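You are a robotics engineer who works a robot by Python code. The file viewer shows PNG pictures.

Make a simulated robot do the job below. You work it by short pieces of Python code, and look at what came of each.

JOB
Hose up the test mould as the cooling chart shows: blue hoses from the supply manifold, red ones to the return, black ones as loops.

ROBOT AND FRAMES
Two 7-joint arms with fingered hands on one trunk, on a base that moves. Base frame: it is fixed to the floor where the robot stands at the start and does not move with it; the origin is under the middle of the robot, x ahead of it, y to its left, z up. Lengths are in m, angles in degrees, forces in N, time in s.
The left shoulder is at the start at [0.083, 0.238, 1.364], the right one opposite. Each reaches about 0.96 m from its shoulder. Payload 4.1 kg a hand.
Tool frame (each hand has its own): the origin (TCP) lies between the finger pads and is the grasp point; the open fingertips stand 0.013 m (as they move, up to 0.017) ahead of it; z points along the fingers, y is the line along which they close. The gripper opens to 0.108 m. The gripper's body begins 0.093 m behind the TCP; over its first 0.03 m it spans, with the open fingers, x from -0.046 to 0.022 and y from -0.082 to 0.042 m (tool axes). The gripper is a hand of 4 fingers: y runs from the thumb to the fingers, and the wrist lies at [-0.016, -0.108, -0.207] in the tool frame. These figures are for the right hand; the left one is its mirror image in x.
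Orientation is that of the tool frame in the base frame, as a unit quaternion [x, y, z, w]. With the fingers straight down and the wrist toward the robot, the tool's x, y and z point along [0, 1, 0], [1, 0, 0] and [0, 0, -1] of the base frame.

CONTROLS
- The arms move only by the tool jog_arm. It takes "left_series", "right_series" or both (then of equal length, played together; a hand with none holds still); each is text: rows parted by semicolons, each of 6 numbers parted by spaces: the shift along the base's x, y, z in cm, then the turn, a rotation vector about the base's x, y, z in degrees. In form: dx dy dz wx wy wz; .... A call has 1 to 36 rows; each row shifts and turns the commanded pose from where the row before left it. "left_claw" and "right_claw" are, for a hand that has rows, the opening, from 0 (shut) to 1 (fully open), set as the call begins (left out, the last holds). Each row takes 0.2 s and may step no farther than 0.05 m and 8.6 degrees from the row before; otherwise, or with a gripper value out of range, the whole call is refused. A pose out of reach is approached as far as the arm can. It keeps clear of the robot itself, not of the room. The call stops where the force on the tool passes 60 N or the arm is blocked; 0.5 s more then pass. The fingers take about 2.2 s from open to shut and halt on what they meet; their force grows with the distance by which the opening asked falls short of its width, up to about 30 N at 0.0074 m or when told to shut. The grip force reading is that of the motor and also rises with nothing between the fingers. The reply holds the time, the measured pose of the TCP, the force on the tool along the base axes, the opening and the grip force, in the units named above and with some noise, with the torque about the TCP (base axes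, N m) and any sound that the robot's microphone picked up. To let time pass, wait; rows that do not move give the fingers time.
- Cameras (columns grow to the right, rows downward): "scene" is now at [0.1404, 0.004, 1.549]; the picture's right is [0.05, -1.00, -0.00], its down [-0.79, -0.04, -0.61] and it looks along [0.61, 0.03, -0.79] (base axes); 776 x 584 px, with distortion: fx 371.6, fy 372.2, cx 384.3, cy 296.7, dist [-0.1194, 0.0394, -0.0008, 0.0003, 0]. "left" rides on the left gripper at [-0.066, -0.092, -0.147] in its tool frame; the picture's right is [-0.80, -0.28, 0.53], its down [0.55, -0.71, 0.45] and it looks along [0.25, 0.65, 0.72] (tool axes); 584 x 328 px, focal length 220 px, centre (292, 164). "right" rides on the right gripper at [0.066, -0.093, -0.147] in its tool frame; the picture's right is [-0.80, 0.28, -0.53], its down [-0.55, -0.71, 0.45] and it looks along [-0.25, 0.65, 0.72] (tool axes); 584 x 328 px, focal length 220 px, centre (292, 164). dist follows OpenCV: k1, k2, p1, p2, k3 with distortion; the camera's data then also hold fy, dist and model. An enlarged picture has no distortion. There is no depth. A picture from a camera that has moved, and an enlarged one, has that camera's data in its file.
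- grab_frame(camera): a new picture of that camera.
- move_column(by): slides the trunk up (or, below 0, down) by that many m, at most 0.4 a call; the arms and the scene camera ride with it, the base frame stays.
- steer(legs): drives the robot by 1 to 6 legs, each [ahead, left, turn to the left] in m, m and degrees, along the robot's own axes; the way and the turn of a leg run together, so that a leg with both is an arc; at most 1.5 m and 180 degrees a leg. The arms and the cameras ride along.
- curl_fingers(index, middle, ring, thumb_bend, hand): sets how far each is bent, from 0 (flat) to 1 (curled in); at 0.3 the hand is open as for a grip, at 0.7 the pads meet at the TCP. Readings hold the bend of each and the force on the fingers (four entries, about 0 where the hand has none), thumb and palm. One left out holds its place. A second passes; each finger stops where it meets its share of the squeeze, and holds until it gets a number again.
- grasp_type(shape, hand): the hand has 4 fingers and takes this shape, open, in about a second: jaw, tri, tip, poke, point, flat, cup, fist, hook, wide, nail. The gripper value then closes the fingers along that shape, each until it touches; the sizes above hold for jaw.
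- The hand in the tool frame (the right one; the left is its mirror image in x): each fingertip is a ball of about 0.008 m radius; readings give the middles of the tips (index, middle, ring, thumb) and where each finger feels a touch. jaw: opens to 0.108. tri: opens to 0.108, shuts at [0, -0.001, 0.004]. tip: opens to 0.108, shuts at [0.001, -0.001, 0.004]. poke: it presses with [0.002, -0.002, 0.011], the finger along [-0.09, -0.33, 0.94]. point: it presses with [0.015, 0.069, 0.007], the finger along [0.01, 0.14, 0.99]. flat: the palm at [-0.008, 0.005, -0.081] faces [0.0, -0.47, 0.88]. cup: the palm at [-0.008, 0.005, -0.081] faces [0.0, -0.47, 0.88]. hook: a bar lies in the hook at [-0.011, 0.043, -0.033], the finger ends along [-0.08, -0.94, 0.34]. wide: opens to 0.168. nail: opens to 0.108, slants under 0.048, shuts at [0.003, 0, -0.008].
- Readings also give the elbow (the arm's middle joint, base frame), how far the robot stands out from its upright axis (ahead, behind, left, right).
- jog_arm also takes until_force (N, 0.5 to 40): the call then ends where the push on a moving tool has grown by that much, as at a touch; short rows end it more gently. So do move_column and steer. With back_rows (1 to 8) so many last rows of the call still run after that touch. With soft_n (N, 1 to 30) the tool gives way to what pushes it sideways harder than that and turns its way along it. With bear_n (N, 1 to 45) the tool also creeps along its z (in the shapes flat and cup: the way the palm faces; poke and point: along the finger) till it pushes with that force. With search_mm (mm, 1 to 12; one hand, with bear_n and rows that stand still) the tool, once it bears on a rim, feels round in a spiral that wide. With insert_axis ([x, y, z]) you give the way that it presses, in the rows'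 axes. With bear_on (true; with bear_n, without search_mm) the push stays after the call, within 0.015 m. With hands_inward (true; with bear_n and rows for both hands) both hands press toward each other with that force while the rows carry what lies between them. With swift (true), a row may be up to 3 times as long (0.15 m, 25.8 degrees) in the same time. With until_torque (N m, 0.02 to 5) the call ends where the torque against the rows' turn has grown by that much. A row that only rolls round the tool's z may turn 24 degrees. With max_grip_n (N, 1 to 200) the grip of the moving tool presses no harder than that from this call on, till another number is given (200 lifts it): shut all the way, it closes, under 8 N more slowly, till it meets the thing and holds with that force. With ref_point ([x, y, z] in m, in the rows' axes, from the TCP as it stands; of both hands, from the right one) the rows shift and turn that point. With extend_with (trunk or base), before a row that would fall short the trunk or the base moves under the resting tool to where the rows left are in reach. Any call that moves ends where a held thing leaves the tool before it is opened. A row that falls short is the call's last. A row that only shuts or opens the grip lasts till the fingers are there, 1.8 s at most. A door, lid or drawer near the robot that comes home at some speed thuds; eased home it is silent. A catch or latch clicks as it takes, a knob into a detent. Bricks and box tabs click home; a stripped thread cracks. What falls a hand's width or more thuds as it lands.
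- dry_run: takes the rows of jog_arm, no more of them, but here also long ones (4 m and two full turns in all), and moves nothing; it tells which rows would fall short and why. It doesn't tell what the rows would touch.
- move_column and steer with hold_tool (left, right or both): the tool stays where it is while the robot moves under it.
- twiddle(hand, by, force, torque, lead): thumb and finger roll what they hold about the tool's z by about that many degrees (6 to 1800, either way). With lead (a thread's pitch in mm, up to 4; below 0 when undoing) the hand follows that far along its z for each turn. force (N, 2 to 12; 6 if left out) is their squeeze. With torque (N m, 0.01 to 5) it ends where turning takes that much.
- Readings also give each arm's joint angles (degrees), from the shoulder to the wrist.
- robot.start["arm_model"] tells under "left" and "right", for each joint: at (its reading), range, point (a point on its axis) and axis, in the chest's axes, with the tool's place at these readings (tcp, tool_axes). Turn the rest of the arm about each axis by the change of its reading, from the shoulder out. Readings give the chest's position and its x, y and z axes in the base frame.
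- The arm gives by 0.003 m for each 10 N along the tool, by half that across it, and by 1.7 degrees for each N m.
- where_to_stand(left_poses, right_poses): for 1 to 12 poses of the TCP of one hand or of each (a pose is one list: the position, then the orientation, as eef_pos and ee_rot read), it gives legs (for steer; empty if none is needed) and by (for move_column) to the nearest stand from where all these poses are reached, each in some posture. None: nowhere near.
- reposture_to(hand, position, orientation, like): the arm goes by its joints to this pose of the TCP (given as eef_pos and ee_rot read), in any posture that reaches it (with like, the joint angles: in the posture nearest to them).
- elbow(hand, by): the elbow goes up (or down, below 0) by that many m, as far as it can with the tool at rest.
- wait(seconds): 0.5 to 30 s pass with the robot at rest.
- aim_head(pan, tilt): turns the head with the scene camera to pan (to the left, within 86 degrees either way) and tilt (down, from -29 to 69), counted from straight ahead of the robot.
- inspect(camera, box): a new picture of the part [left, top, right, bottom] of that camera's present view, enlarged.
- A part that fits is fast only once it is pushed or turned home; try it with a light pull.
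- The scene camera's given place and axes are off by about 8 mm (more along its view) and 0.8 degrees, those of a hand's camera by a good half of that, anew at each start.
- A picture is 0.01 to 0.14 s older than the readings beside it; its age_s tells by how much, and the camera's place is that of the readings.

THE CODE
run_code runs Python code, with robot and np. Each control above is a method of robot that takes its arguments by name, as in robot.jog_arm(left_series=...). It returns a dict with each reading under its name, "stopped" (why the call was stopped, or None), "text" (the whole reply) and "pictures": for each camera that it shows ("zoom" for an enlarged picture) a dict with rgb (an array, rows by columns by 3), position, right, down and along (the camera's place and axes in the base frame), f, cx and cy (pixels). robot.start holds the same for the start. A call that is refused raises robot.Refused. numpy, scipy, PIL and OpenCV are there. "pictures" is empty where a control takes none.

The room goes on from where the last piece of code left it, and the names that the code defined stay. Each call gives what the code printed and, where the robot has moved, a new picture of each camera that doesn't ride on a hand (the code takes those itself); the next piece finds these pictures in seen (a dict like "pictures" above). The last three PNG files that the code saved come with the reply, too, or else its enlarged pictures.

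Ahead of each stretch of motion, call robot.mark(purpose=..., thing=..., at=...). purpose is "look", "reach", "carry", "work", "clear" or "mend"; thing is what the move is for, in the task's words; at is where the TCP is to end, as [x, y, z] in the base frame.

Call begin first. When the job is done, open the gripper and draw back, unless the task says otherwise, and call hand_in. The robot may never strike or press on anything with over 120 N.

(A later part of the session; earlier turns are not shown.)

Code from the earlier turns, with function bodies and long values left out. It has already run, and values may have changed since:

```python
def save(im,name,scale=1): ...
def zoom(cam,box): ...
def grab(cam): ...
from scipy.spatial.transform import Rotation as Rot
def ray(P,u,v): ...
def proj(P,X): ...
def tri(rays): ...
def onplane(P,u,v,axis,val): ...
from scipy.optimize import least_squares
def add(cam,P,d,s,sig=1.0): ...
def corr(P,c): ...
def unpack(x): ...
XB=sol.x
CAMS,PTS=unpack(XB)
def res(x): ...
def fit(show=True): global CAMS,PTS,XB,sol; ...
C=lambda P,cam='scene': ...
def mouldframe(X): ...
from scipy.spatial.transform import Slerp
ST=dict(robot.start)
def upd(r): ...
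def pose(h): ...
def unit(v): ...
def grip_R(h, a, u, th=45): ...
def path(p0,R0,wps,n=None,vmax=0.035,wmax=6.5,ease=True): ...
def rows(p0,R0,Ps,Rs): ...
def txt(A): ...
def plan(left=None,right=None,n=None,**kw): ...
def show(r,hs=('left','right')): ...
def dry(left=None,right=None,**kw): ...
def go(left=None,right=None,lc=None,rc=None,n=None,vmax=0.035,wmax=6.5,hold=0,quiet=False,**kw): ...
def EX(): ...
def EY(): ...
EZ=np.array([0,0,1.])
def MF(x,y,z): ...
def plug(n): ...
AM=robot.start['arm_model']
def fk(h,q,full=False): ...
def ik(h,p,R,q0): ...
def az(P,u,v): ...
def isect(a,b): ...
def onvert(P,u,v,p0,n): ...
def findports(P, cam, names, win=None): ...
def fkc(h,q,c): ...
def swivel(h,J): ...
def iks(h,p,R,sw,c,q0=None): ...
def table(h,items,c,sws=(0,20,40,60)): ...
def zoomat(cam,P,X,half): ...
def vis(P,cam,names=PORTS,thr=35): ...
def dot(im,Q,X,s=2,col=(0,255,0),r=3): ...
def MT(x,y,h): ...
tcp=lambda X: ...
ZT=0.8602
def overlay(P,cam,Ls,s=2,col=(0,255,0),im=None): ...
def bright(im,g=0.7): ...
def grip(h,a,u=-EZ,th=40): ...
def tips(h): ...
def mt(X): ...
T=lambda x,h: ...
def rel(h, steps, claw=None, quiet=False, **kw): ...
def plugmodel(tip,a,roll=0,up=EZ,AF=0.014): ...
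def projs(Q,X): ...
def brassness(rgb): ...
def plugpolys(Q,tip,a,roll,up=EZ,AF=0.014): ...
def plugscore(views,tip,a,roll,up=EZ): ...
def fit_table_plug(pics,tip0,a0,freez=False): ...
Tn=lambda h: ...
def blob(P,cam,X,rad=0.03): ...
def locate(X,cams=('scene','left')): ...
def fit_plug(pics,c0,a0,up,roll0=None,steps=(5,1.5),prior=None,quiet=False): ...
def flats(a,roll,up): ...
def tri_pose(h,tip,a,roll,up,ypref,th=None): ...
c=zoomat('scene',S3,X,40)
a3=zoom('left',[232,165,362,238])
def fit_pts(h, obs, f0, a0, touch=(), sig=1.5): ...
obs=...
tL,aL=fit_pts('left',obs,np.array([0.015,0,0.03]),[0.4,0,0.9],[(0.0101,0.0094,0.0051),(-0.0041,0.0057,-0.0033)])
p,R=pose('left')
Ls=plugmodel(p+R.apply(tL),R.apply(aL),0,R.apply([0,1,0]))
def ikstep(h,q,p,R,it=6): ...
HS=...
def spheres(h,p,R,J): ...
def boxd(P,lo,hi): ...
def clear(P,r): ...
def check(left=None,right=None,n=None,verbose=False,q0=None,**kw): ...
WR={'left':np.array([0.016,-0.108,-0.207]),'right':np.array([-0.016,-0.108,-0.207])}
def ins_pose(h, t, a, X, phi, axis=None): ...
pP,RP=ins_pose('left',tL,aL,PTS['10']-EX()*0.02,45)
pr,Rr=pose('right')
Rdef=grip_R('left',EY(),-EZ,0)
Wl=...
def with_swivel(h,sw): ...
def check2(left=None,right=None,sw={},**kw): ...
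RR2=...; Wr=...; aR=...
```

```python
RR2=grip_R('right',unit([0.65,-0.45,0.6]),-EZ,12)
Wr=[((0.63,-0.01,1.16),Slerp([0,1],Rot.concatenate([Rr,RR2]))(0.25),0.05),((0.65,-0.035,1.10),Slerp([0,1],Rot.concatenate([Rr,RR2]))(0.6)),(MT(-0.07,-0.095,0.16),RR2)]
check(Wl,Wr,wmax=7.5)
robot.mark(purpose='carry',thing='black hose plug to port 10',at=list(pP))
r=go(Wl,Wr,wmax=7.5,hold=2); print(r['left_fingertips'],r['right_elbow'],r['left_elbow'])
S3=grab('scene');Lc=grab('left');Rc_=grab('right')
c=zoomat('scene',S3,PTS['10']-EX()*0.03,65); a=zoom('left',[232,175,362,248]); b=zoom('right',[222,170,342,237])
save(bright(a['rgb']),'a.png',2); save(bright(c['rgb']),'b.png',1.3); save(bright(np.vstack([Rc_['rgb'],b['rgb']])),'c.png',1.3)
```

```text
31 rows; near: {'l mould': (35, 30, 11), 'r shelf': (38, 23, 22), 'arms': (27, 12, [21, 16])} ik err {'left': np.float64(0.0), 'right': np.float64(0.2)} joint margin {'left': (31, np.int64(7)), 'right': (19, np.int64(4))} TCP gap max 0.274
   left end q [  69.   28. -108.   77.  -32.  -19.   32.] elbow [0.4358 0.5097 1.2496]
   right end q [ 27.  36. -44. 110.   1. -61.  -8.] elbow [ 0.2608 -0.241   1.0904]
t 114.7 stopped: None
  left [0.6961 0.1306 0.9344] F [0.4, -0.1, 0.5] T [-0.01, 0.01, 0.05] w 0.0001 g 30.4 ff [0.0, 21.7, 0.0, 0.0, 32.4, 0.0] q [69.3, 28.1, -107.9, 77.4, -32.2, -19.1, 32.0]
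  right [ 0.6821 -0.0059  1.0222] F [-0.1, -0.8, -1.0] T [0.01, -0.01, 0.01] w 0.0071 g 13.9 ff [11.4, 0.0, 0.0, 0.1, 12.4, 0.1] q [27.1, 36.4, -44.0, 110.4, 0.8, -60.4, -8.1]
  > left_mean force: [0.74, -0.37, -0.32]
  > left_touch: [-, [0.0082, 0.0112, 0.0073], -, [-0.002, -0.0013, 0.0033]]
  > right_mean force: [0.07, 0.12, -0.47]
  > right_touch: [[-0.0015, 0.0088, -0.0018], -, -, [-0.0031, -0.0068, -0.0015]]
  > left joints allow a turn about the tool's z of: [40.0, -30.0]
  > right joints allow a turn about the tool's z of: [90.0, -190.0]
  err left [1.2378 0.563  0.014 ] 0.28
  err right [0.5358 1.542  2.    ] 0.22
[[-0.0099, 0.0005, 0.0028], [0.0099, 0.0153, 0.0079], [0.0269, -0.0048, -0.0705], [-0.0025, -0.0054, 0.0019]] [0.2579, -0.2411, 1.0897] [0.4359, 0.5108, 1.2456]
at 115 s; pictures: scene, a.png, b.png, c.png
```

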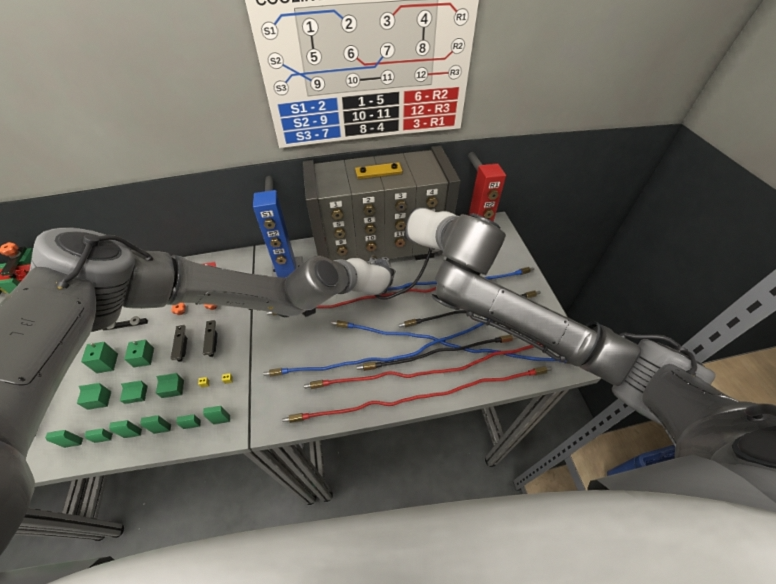

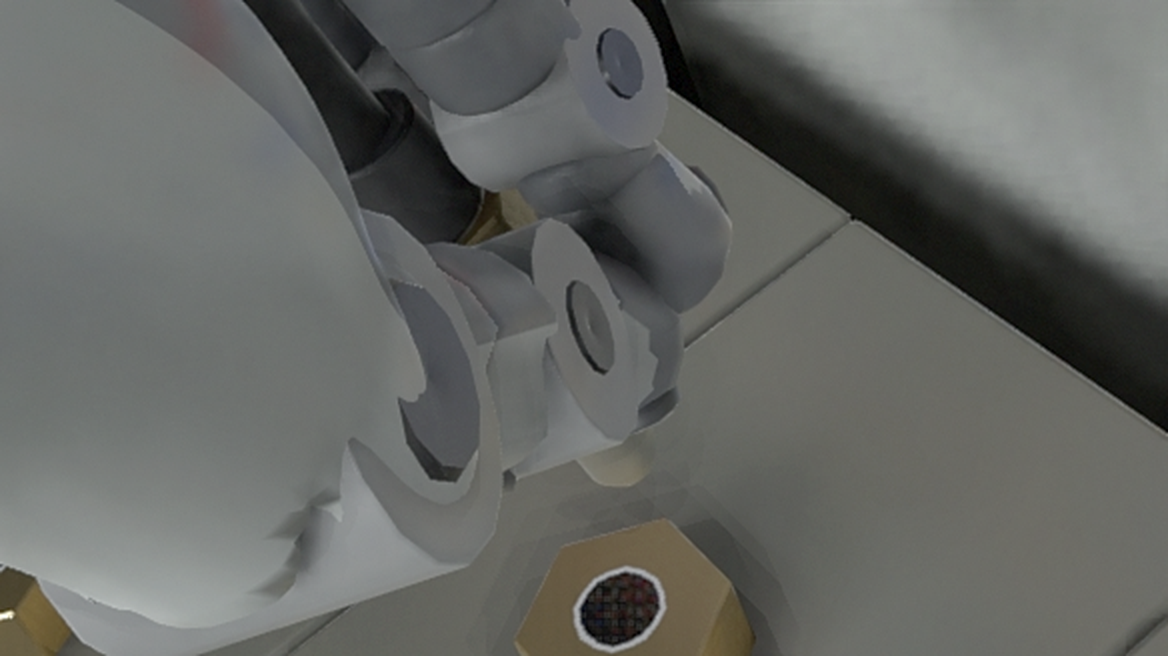

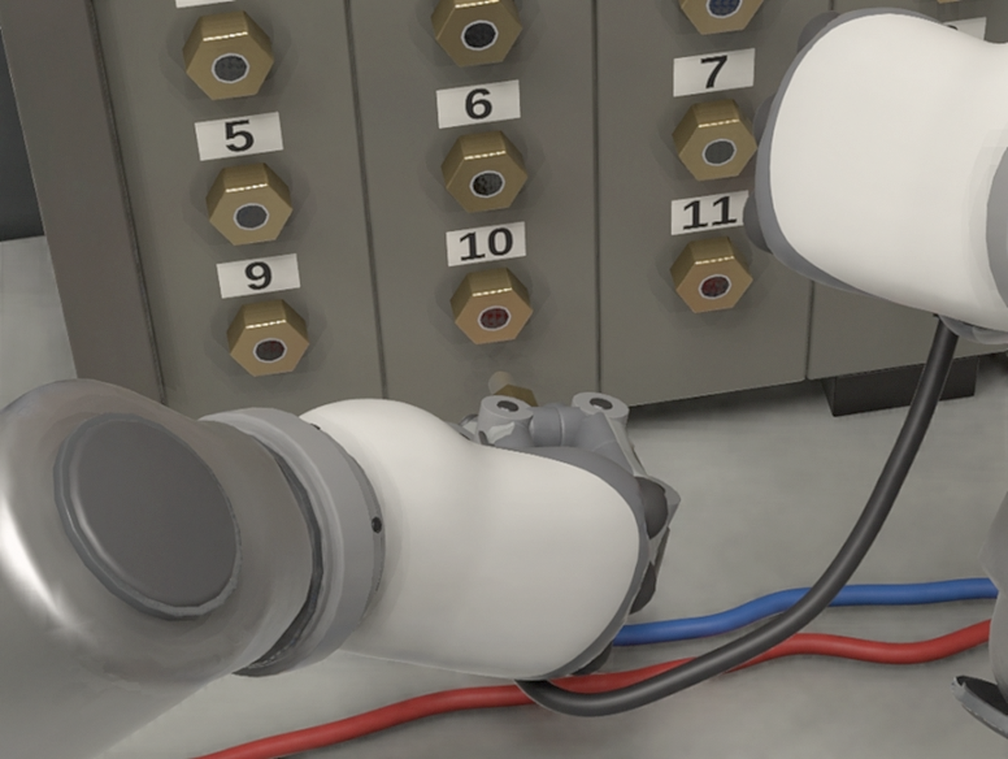

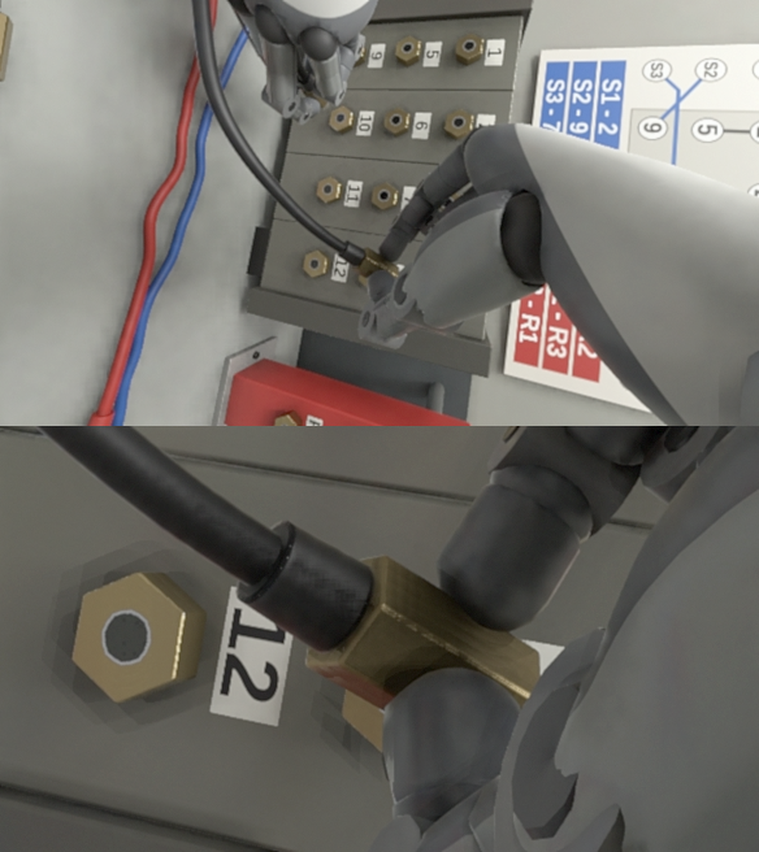

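```python
b=zoomat('right',Rc_,PTS['10']-EX()*0.03,50); c=zoomat('scene',S3,PTS['10']-EX()*0.02,30)
save(bright(b['rgb']),'a.png',2); save(bright(c['rgb']),'b.png',1.3)
for P,cam in ((a,'left'),(b,'right'),(c,'scene')): vis(P,cam,['9','10','11','6'])
print(c['f'],b['f'])
```

```text
left {'10': ([-3.1, -7.4], 94)}
right {'10': ([-8.5, 1.7], 85)}
scene {'10': ([0.6, 0.2], 79), '11': ([0.0, 0.2], 59)}
4691.5 1284.1
at 115 s; pictures: a.png, b.png
```

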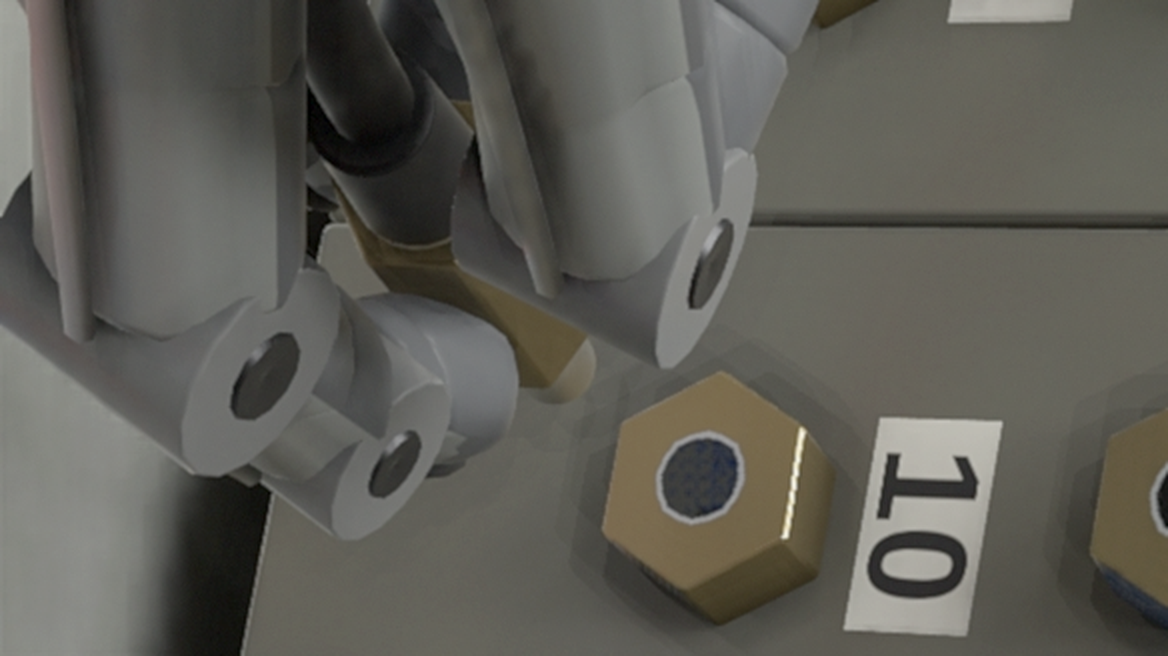

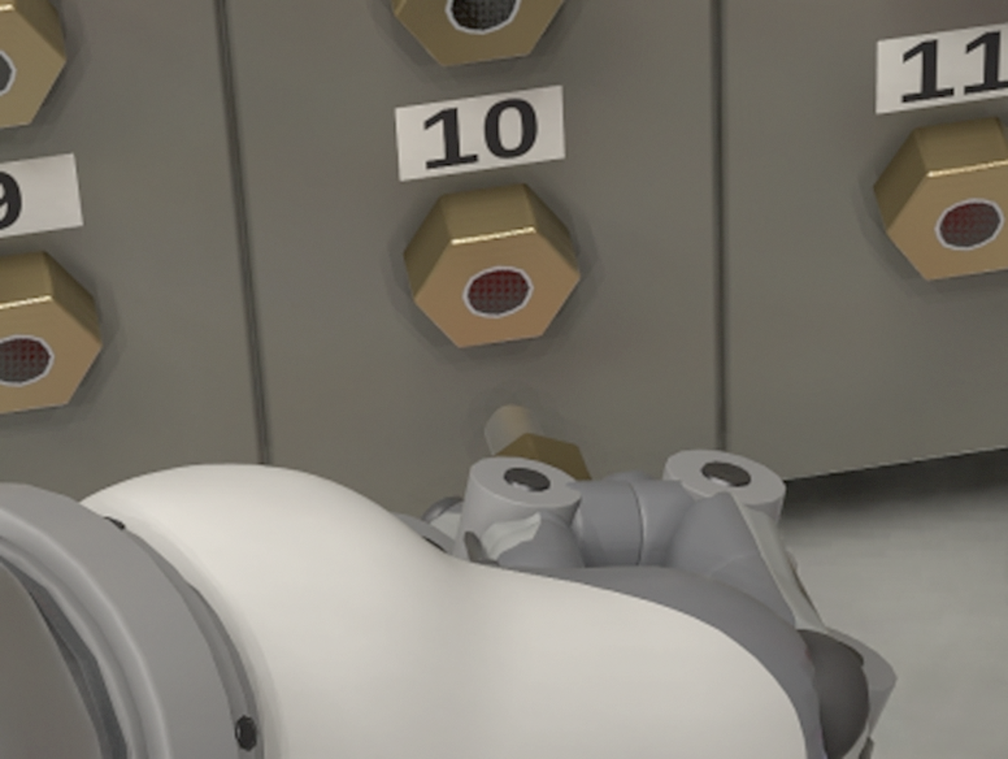

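```python
zr=zoom('right',[205,10,405,122]); o3,i3=vis(zr,'right',thr=50); add('right',zr,{k:v[0] for k,v in o3.items()},1,1.0)
zr=zoom('right',[190,120,350,210]); o3,i3b=vis(zr,'right',['11','12'],thr=50); add('right',zr,{k:v[0] for k,v in o3.items()},1,1.2)
zl=zoom('left',[230,200,450,324]); o2,i2=vis(zl,'left',thr=50); add('left',zl,{k:v[0] for k,v in o2.items()},1,1.2)
fit()
save(np.vstack([i3,i2]),'a.png',1.2)
def local(P,cam,k):
    o=findports(P,cam,[k])[k]; Q=dict(P); Q['cx']=P['cx']+o[1][0]; Q['cy']=P['cy']+o[1][1]; print(cam,k,'shift',o[1].round(1),round(o[2])); return Q
a_,b_,c_=local(a,'left','10'),local(b,'right','10'),local(c,'scene','10')
obs=[(a_,'left',0.052,360/2,128/2),(a_,'left',0.0035,611/2,449/2),(b_,'right',0.052,368/2,118/2),(b_,'right',0.0035,558/2,366/2),(c_,'scene',0.0035,511/1.3,431/1.3)]
tL,aL=fit_pts('left',obs,tL,aL,[(0.0082,0.0112,0.0073)])
p,R=pose('left'); Ls=plugmodel(p+R.apply(tL),R.apply(aL),0,R.apply([0,1,0]))
def port_err(h,t,a,k):
    p,R=pose(h); d=p+R.apply(t)-PTS[k]; A=R.apply(a)
    print('tip rel port (mm)',(np.array([d@EX(),d@EY(),d[2]])*1000).round(1),'axis yaw,pitch',np.degrees([np.arctan2(A@EY(),A@EX()),np.arcsin(A[2])]).round(1))
port_err('left',tL,aL,'10')
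save(bright(np.vstack([overlay(a_,'left',Ls),overlay(b_,'right',Ls)])),'b.png',0.8); save(bright(overlay(c_,'scene',Ls,1)),'c.png')
```

```text
right {'1': ([-5.9, 0.5], 91), '2': ([-5.4, -0.0], 87), '5': ([-5.4, 0.7], 86), '6': ([-4.9, 0.3], 84), '10': ([-4.5, 0.6], 72)}
right {'11': ([-5.0, 0.6], 71), '12': ([-4.6, 0.4], 63)}
left {'6': ([-3.2, -4.3], 96), '9': ([-1.2, -4.4], 98), '10': ([-1.9, -4.6], 93)}
rms 0.48257489713177254 cost 41.7954593677629
[[ 0.0028  0.0063 -0.0249  0.0002 -0.005   0.0105]
 [-0.0006 -0.0004  0.0008 -0.0041 -0.0033 -0.002 ]
 [-0.0021  0.0008  0.0086 -0.0019  0.0024 -0.0058]]
[ 0.7476  0.0897  0.9945  0.0451  0.0701  0.055  -0.0001  0.25   -0.0002 -0.2501  0.8681  0.0517]
[0.0003 0.0002 0.0002 0.0009 0.0001 0.0001 0.0002 0.0002 0.0003 0.0002 0.0006 0.0002]
left 10 shift [-0.1 -1.7] 94
right 10 shift [-0.8  1.3] 86
scene 10 shift [0.8 1. ] 79
tip [ 0.0106 -0.0039  0.0298] axis [ 0.1331 -0.3411  0.9306] theta 81.9 res [ 0.   0.5 -0.2 -0.1 -0.6  0.2 -0.1 -0.8  0.5 -0.1 -0.3] sd [0.4 0.4 0.4 0.5 0.7]
tip rel port (mm) [-18.4   2.   -6.9] axis yaw,pitch [ 5.2 -8.4]
at 115 s; pictures: a.png, b.png, c.png
```

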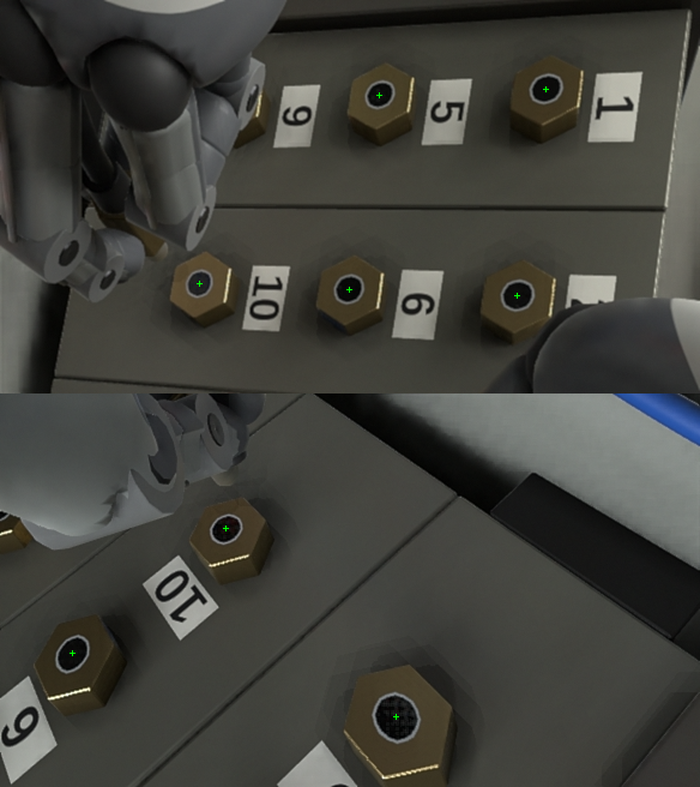

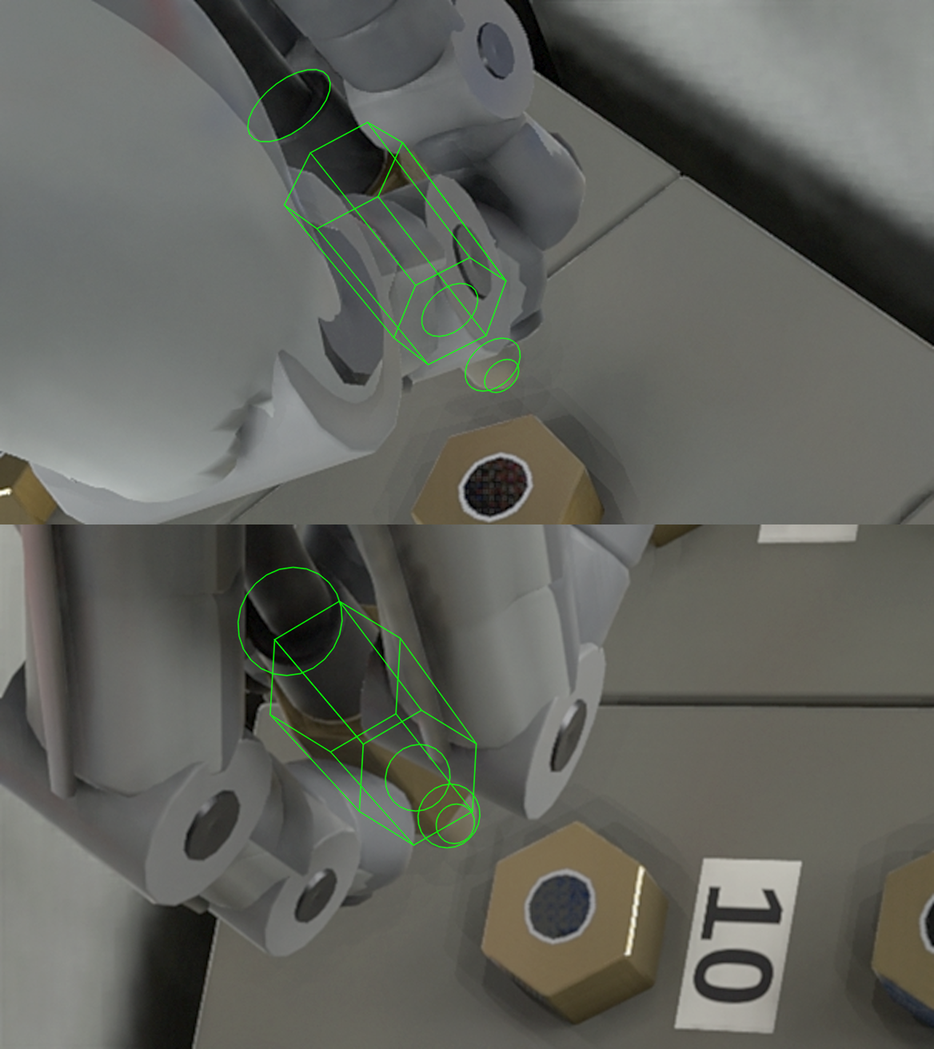

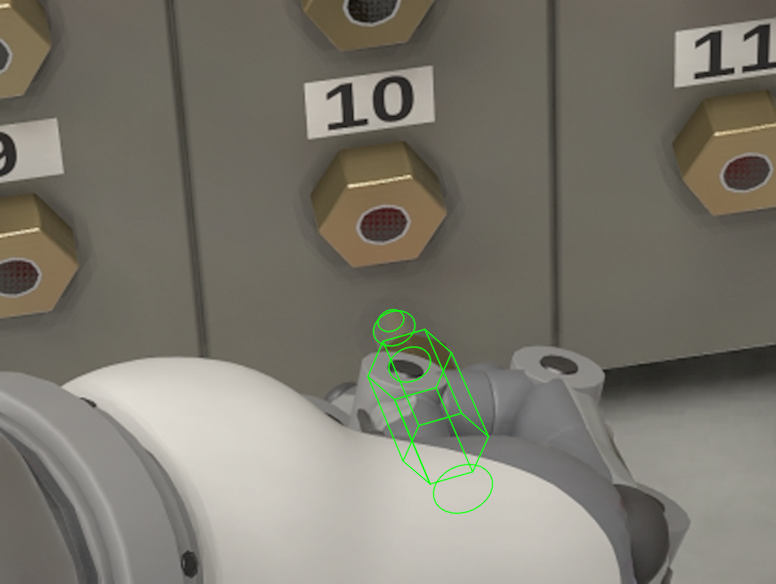

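```python
pP,RP=ins_pose('left',tL,aL,PTS['10']-EX()*0.005,50)
r=go(left=[(pP,RP)],vmax=0.008,wmax=4,hold=2); port_err('left',tL,aL,'10'); print(r['left_fingertips'])
S3=grab('scene');Lc=grab('left');Rc_=grab('right')
a=zoom('left',[232,175,362,248]); b=zoomat('right',Rc_,PTS['10']-EX()*0.02,50); c=zoomat('scene',S3,PTS['10']-EX()*0.015,30)
p,R=pose('left'); Ls=plugmodel(p+R.apply(tL),R.apply(aL),0,R.apply([0,1,0]))[-4:]+[[PTS['10'],PTS['10']-EX()*0.02]]
save(bright(np.vstack([overlay(a,'left',Ls),overlay(b,'right',Ls)])),'b.png',0.8); save(bright(overlay(c,'scene',Ls,1)),'c.png')
```

```text
t 117.2 stopped: None
  left [0.7088 0.1324 0.9377] F [1.1, -0.2, 0.4] T [-0.04, 0.05, 0.08] w 0.0001 g 29.4 ff [0.0, 21.7, 0.1, 0.1, 32.5, 0.0] q [65.8, 28.4, -103.3, 73.5, -42.7, -16.2, 28.0]
  > left_mean force: [0.29, -0.71, 0.08]
  > left_touch: [-, [0.0078, 0.0108, 0.007], -, [-0.0021, -0.0008, 0.0031]]
  > right_mean force: [-0.47, 0.71, -0.43]
  > right_touch: [[-0.0016, 0.0077, -0.0025], -, -, [-0.0023, -0.0069, -0.0024]]
  > left joints allow a turn about the tool's z of: [210.0, -10.0]
  err left [-1.3649  0.2679  0.5472] 0.35
tip rel port (mm) [-6.3  0.3  0.4] axis yaw,pitch [ 0.  -0.1]
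[[-0.0099, 0.0005, 0.0028], [0.0099, 0.0153, 0.0079], [0.0269, -0.0048, -0.0705], [-0.0025, -0.0054, 0.0019]]
at 117 s; pictures: scene, b.png, c.png
```

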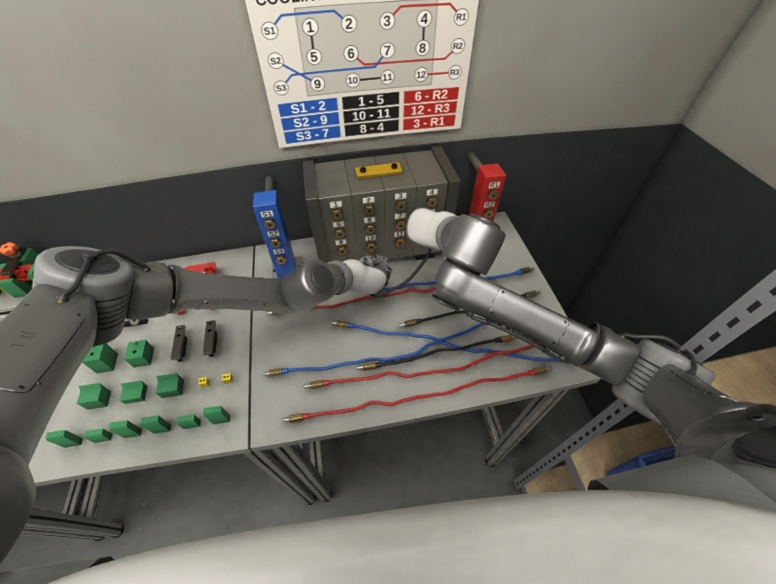

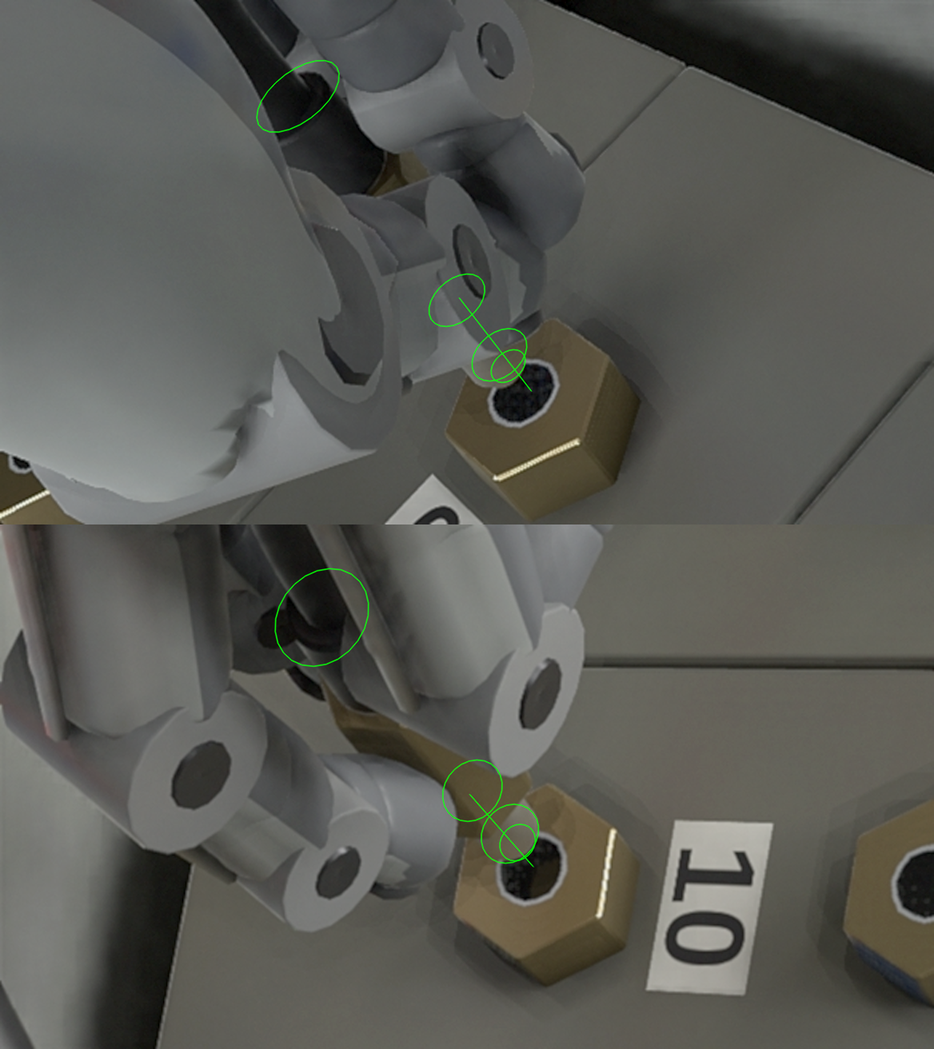

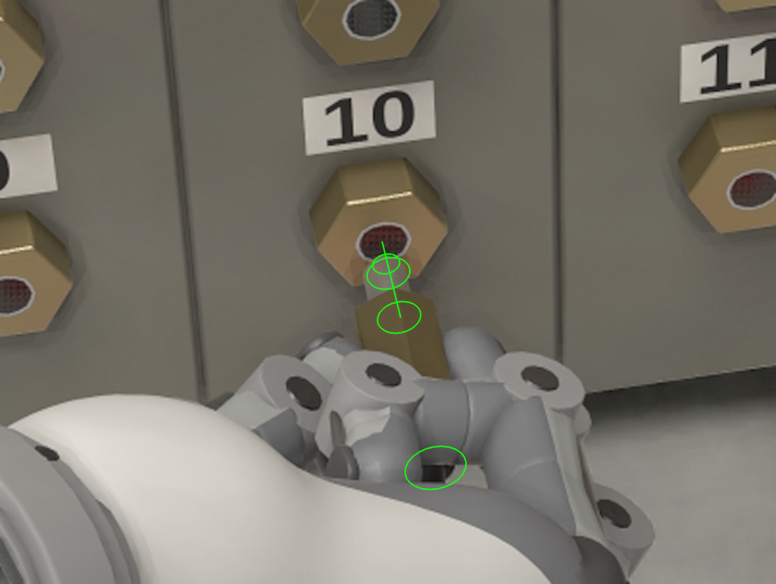

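```python
robot.mark(purpose='work',thing='push the black hose plug into port 10',at=list(pose('left')[0]+EX()*0.02))
r=rel('left',[(2,0,0)]*12,until_force=5); port_err('left',tL,aL,'10'); print(r['left_fingertips'])
def look3(h,k,t,a_,S=2):
    global S3,Lc,Rc_,a,b,c
    S3=grab('scene');Lc=grab('left');Rc_=grab('right')
    a=zoomat('left',Lc,PTS[k]-EX()*0.018,60); b=zoomat('right',Rc_,PTS[k]-EX()*0.018,60); c=zoomat('scene',S3,PTS[k]-EX()*0.015,32)
    p,R=pose(h); Ls=plugmodel(p+R.apply(t),R.apply(a_),0,R.apply([0,1,0]))[-4:]+[[PTS[k],PTS[k]-EX()*0.02]]
    save(bright(np.vstack([overlay(a,'left',Ls),overlay(b,'right',Ls)])),'b.png',0.7); save(bright(overlay(c,'scene',Ls,1)),'c.png')
look3('left','10',tL,aL)
```

```text
t 119.5 stopped: stopped in row 9 (left hand): the force on the tool changed by as much as was asked; the commanded pose now lies on the row's line, as far along as the tool got
  left [0.7218 0.1323 0.9383] F [2.1, -1.9, 0.6] T [0.0, 0.0, 0.08] w 0.0001 g 30.1 ff [0.0, 21.6, 0.0, 0.1, 33.9, 0.0] q [64.3, 27.6, -100.2, 70.2, -44.7, -13.1, 27.9]
  > left_touch: [-, [0.0084, 0.0107, 0.0062], -, [-0.0019, -0.0008, 0.003]]
  > right_touch: [[0.0003, 0.0077, -0.0029], -, -, [-0.0028, -0.0068, -0.0024]]
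  > left joints allow a turn about the tool's z of: [40.0, -10.0]
  > stopped in row 9 (left hand): the force on the tool changed by as much as was asked; the commanded pose now lies on the row's line, as far along as the tool got
tip rel port (mm) [ 6.6 -0.4  1.1] axis yaw,pitch [-0.1 -0. ]
[[-0.0091, 0.0017, 0.0035], [0.0099, 0.0153, 0.0079], [0.0269, -0.0048, -0.0705], [-0.0025, -0.0054, 0.0019]]
at 120 s; pictures: scene, b.png, c.png
```

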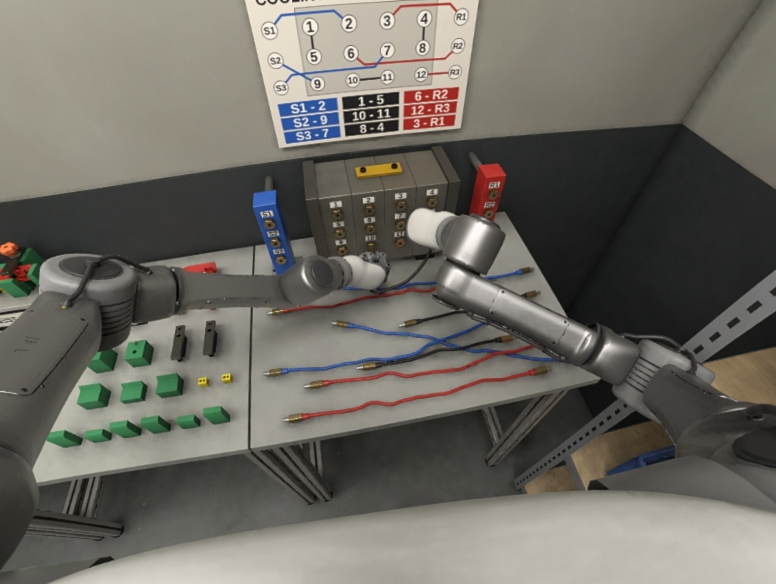

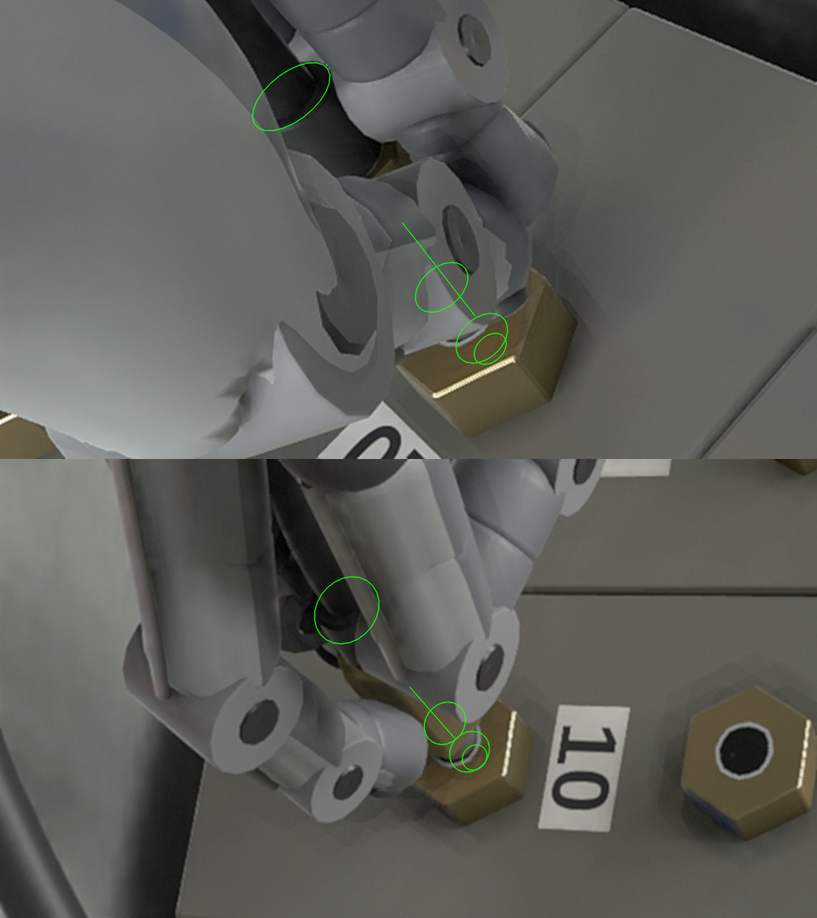

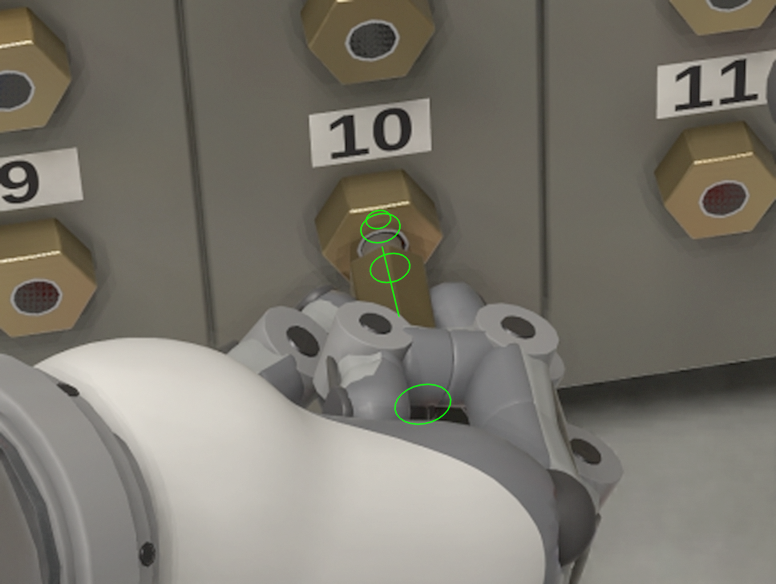

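```python
def depth(h,t,k):
    p,R=pose(h); d=p+R.apply(t)-PTS[k]; return np.array([d@EX(),d@EY(),d[2]])*1000
def Fm(h):
    F=np.array(ST[h+'_force']); return np.array([F@EX(),F@EY(),F[2]])
def extra(r):
    known=set(robot.start.keys())
    return [l for l in r['text'].split('\n') if l.strip() and l.split(':')[0] not in known and 'joints allow' not in l and 'mean force' not in l and '_touch' not in l]
for i in range(6):
    r=rel('left',[(3,0.1,-0.1)],quiet=True); print(depth('left',tL,'10').round(1),Fm('left').round(1),r['left_finger forces'],extra(r))
    if depth('left',tL,'10')[0]>13.5 or Fm('left')[0]<-22 or r['stopped'] or extra(r): break
print(r['left_fingertips'])
look3('left','10',tL,aL)
```

```text
[ 7.  -0.5  1.6] [-3.1 -0.5  0. ] [0.1, 22.1, 0.0, 0.1, 35.7, 0.0] []
[ 9.7 -0.1  0.8] [-6.6 -0.6 -0.4] [0.1, 22.9, 0.1, 0.1, 37.1, 0.0] []
[ 9.7 -0.4  0.2] [-9.8 -0.4  0.8] [0.0, 23.5, 0.1, 0.0, 37.2, 0.1] []
[10.8 -0.4  0.4] [-13.2   0.3   0.4] [0.0, 23.8, 0.1, 0.0, 38.8, 0.0] []
[14.7 -1.6 -1.5] [-12.7  -0.7   2.2] [0.1, 24.6, 0.0, 0.0, 38.6, 0.0] ['heard: snap']
[[-0.0091, 0.0017, 0.0035], [0.0099, 0.0153, 0.0079], [0.0269, -0.0048, -0.0705], [-0.0025, -0.0054, 0.0019]]
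at 123 s; pictures: scene, b.png, c.png
```

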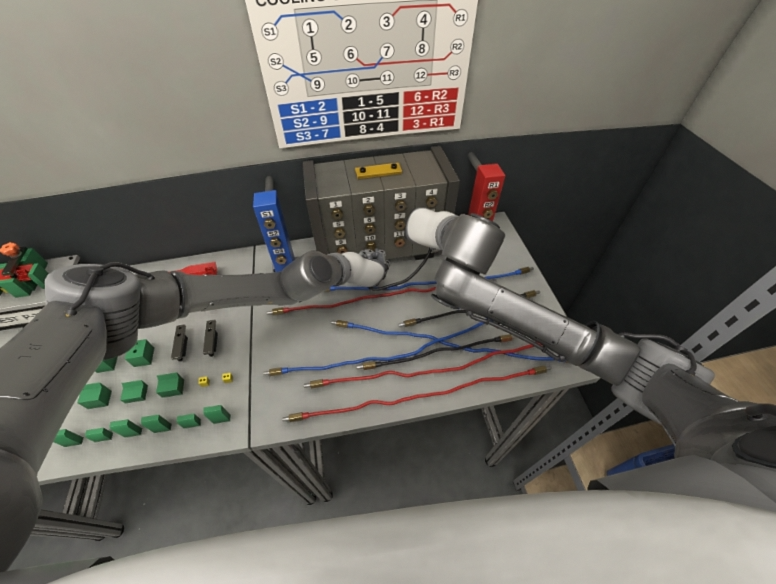

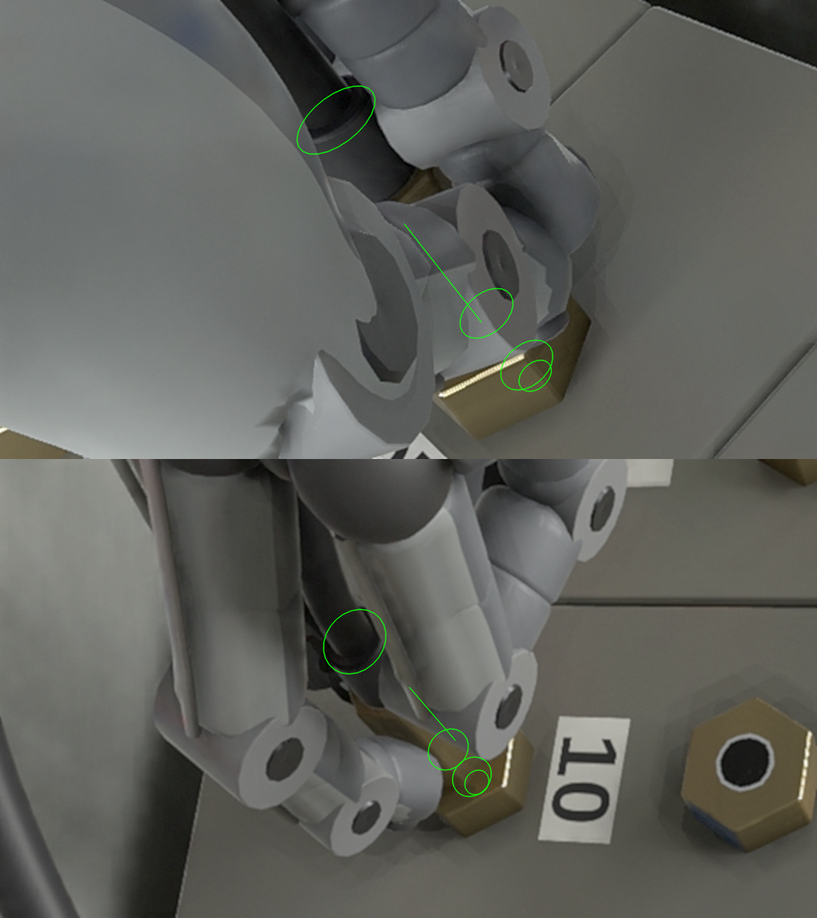

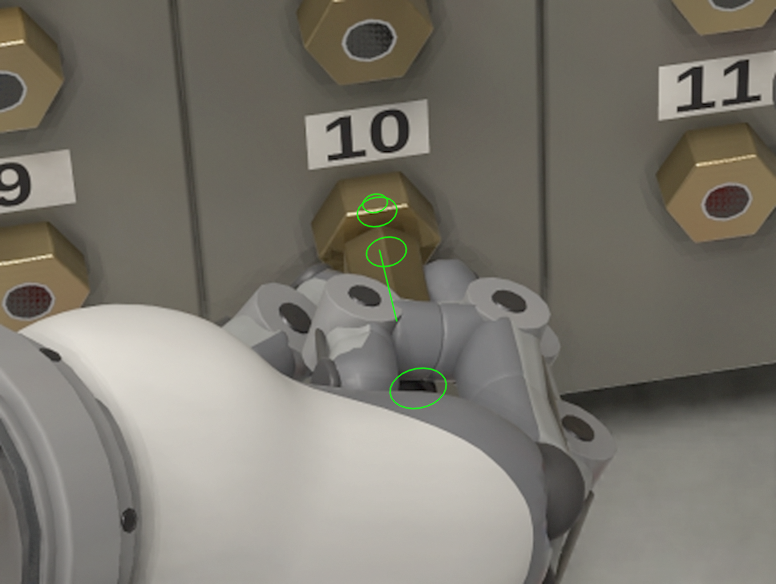

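```python
r=rel('left',[(-4,0,0),(-5,0,0),(-4,0,0),(-2.5,0,0),(0,0,0),(0,0,0)],quiet=True); print('pull',depth('left',tL,'10').round(1),Fm('left').round(1),extra(r))
```

```text
pull [12.2 -0.3 -0. ] [12.8 -5.  -0.5] []
at 125 s; pictures: scene
```

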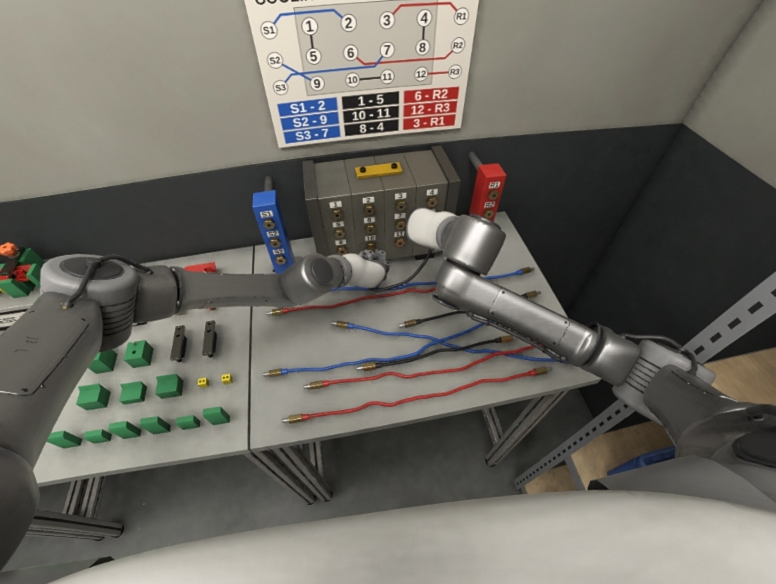

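```python
r=rel('left',[(4,0,0),(2.5,0,0)],quiet=True); print(Fm('left'))
pl,Rl=pose('left'); RLv=grip_R('left',EX(),-EZ,38); pv=MT(-0.09,0.15,0.20)
robot.mark(purpose='clear',thing='black hose plug in port 10',at=list(pv))
r=rel('left',[(0,0,0),(0,0,0)],claw=0.38,quiet=True); print(r['left_fingertips'],r['left_finger forces'],Fm('left'))
Wl=[(pl-EX()*0.015+EY()*0.003+[0,0,0.03],Rl,0.012),(pl-EX()*0.04+EY()*0.03+[0,0,0.075],Rl),(pv,RLv)]
check(Wl)
r=go(Wl,lc=0.38); print(r['left_elbow'])
S3=grab('scene');Lc=grab('left'); c=zoomat('scene',S3,PTS['10']-EX()*0.06,70); save(bright(c['rgb']),'a.png',1.2); save(Lc['rgb'],'b.png',1.5)
```

```text
[ 1.4489 -1.1665  0.7   ]
[[-0.0089, 0.0282, 0.0038], [0.0094, 0.029, 0.0037], [0.0269, -0.007, -0.0596], [0.0018, -0.0291, 0.0028]] [0.0, 0.0, 0.0, 0.1, 0.0, 0.0] [ 0.845  -1.2393  0.4   ]
15 rows; near: {'l mould': (2, 0, 11), 'arms': (43, 3, [10, 4])} ik err {'left': np.float64(0.1), 'right': np.float64(0.0)} joint margin {'left': (33, np.int64(3)), 'right': (34, np.int64(4))} TCP gap max 0.247
   left end q [  86.   50. -113.  109.    1.  -21.   47.] elbow [0.4187 0.6112 1.4037]
t 130.8 stopped: None
  left [0.6486 0.2372 1.062 ] F [-0.3, 0.4, -0.6] T [0.0, 0.0, 0.0] w 0.0415 g 0.1 ff [0.0, 0.0, 0.0, 0.0, 0.0, 0.0] q [86.4, 50.8, -113.2, 108.9, 0.2, -21.5, 48.0]
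  > right_touch: [[0.0001, 0.0087, -0.0018], -, -, [-0.003, -0.0065, -0.0012]]
  > left joints allow a turn about the tool's z of: [180.0, -180.0]
  err left [-2.3063  1.6909  1.8   ] 0.21
[0.4153, 0.6166, 1.4025]
at 131 s; pictures: scene, a.png, b.png
```

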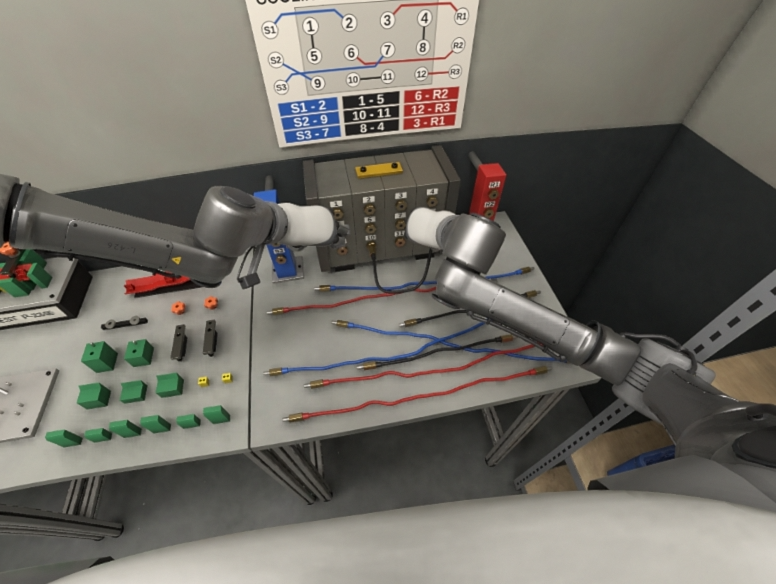

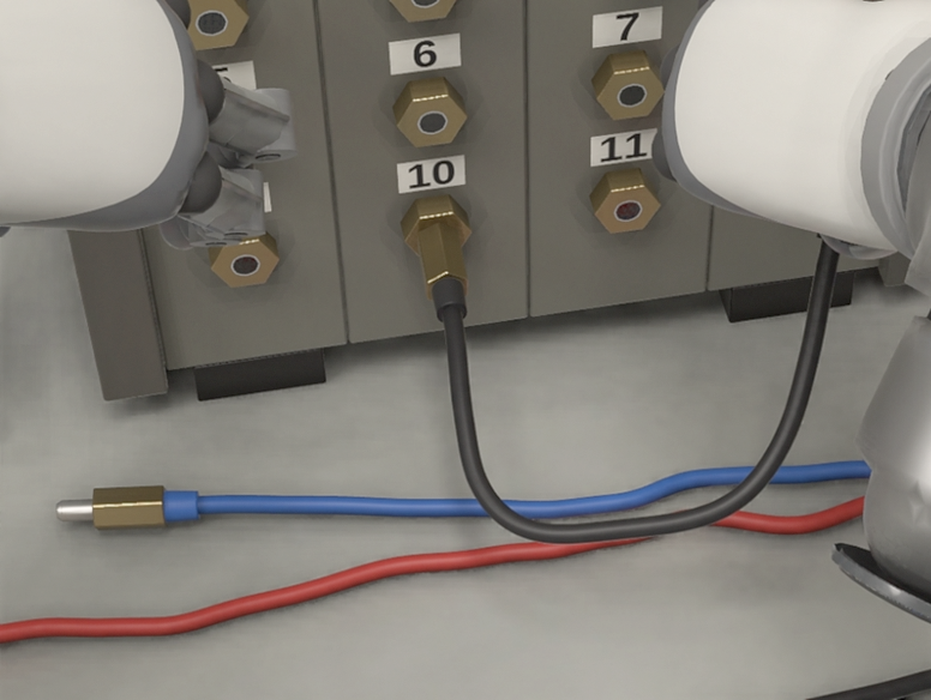

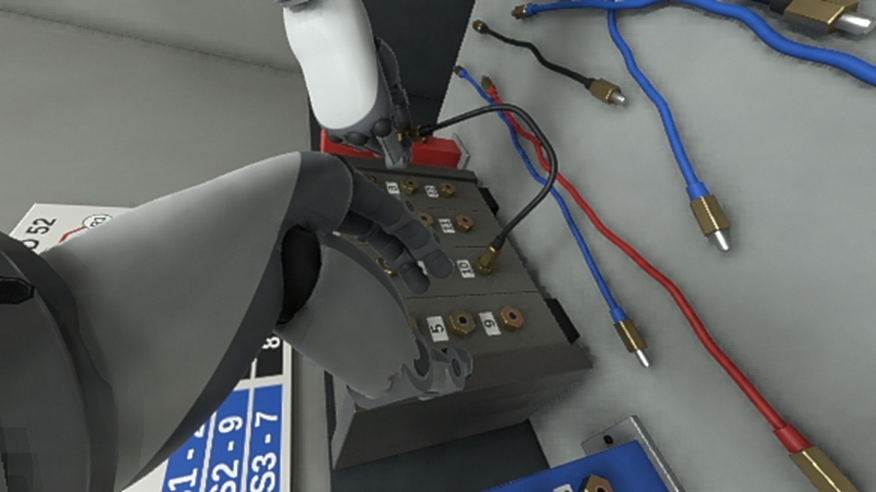

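```python
Rc_=grab('right'); p,R=pose('right')
BOXR=[232,172,342,234]
b=zoom('right',BOXR); a=zoomat('left',Lc,p,40)
save(bright(b['rgb'],0.6),'a.png',2); save(bright(a['rgb'],0.6),'b.png',2); print(ST['right_fingertips'])
```

```text
[[0.003, 0.0129, -0.0067], [-0.0092, -0.0029, -0.0639], [-0.027, -0.0042, -0.0708], [0.0011, -0.0133, -0.0083]]
at 131 s; pictures: a.png, b.png
```

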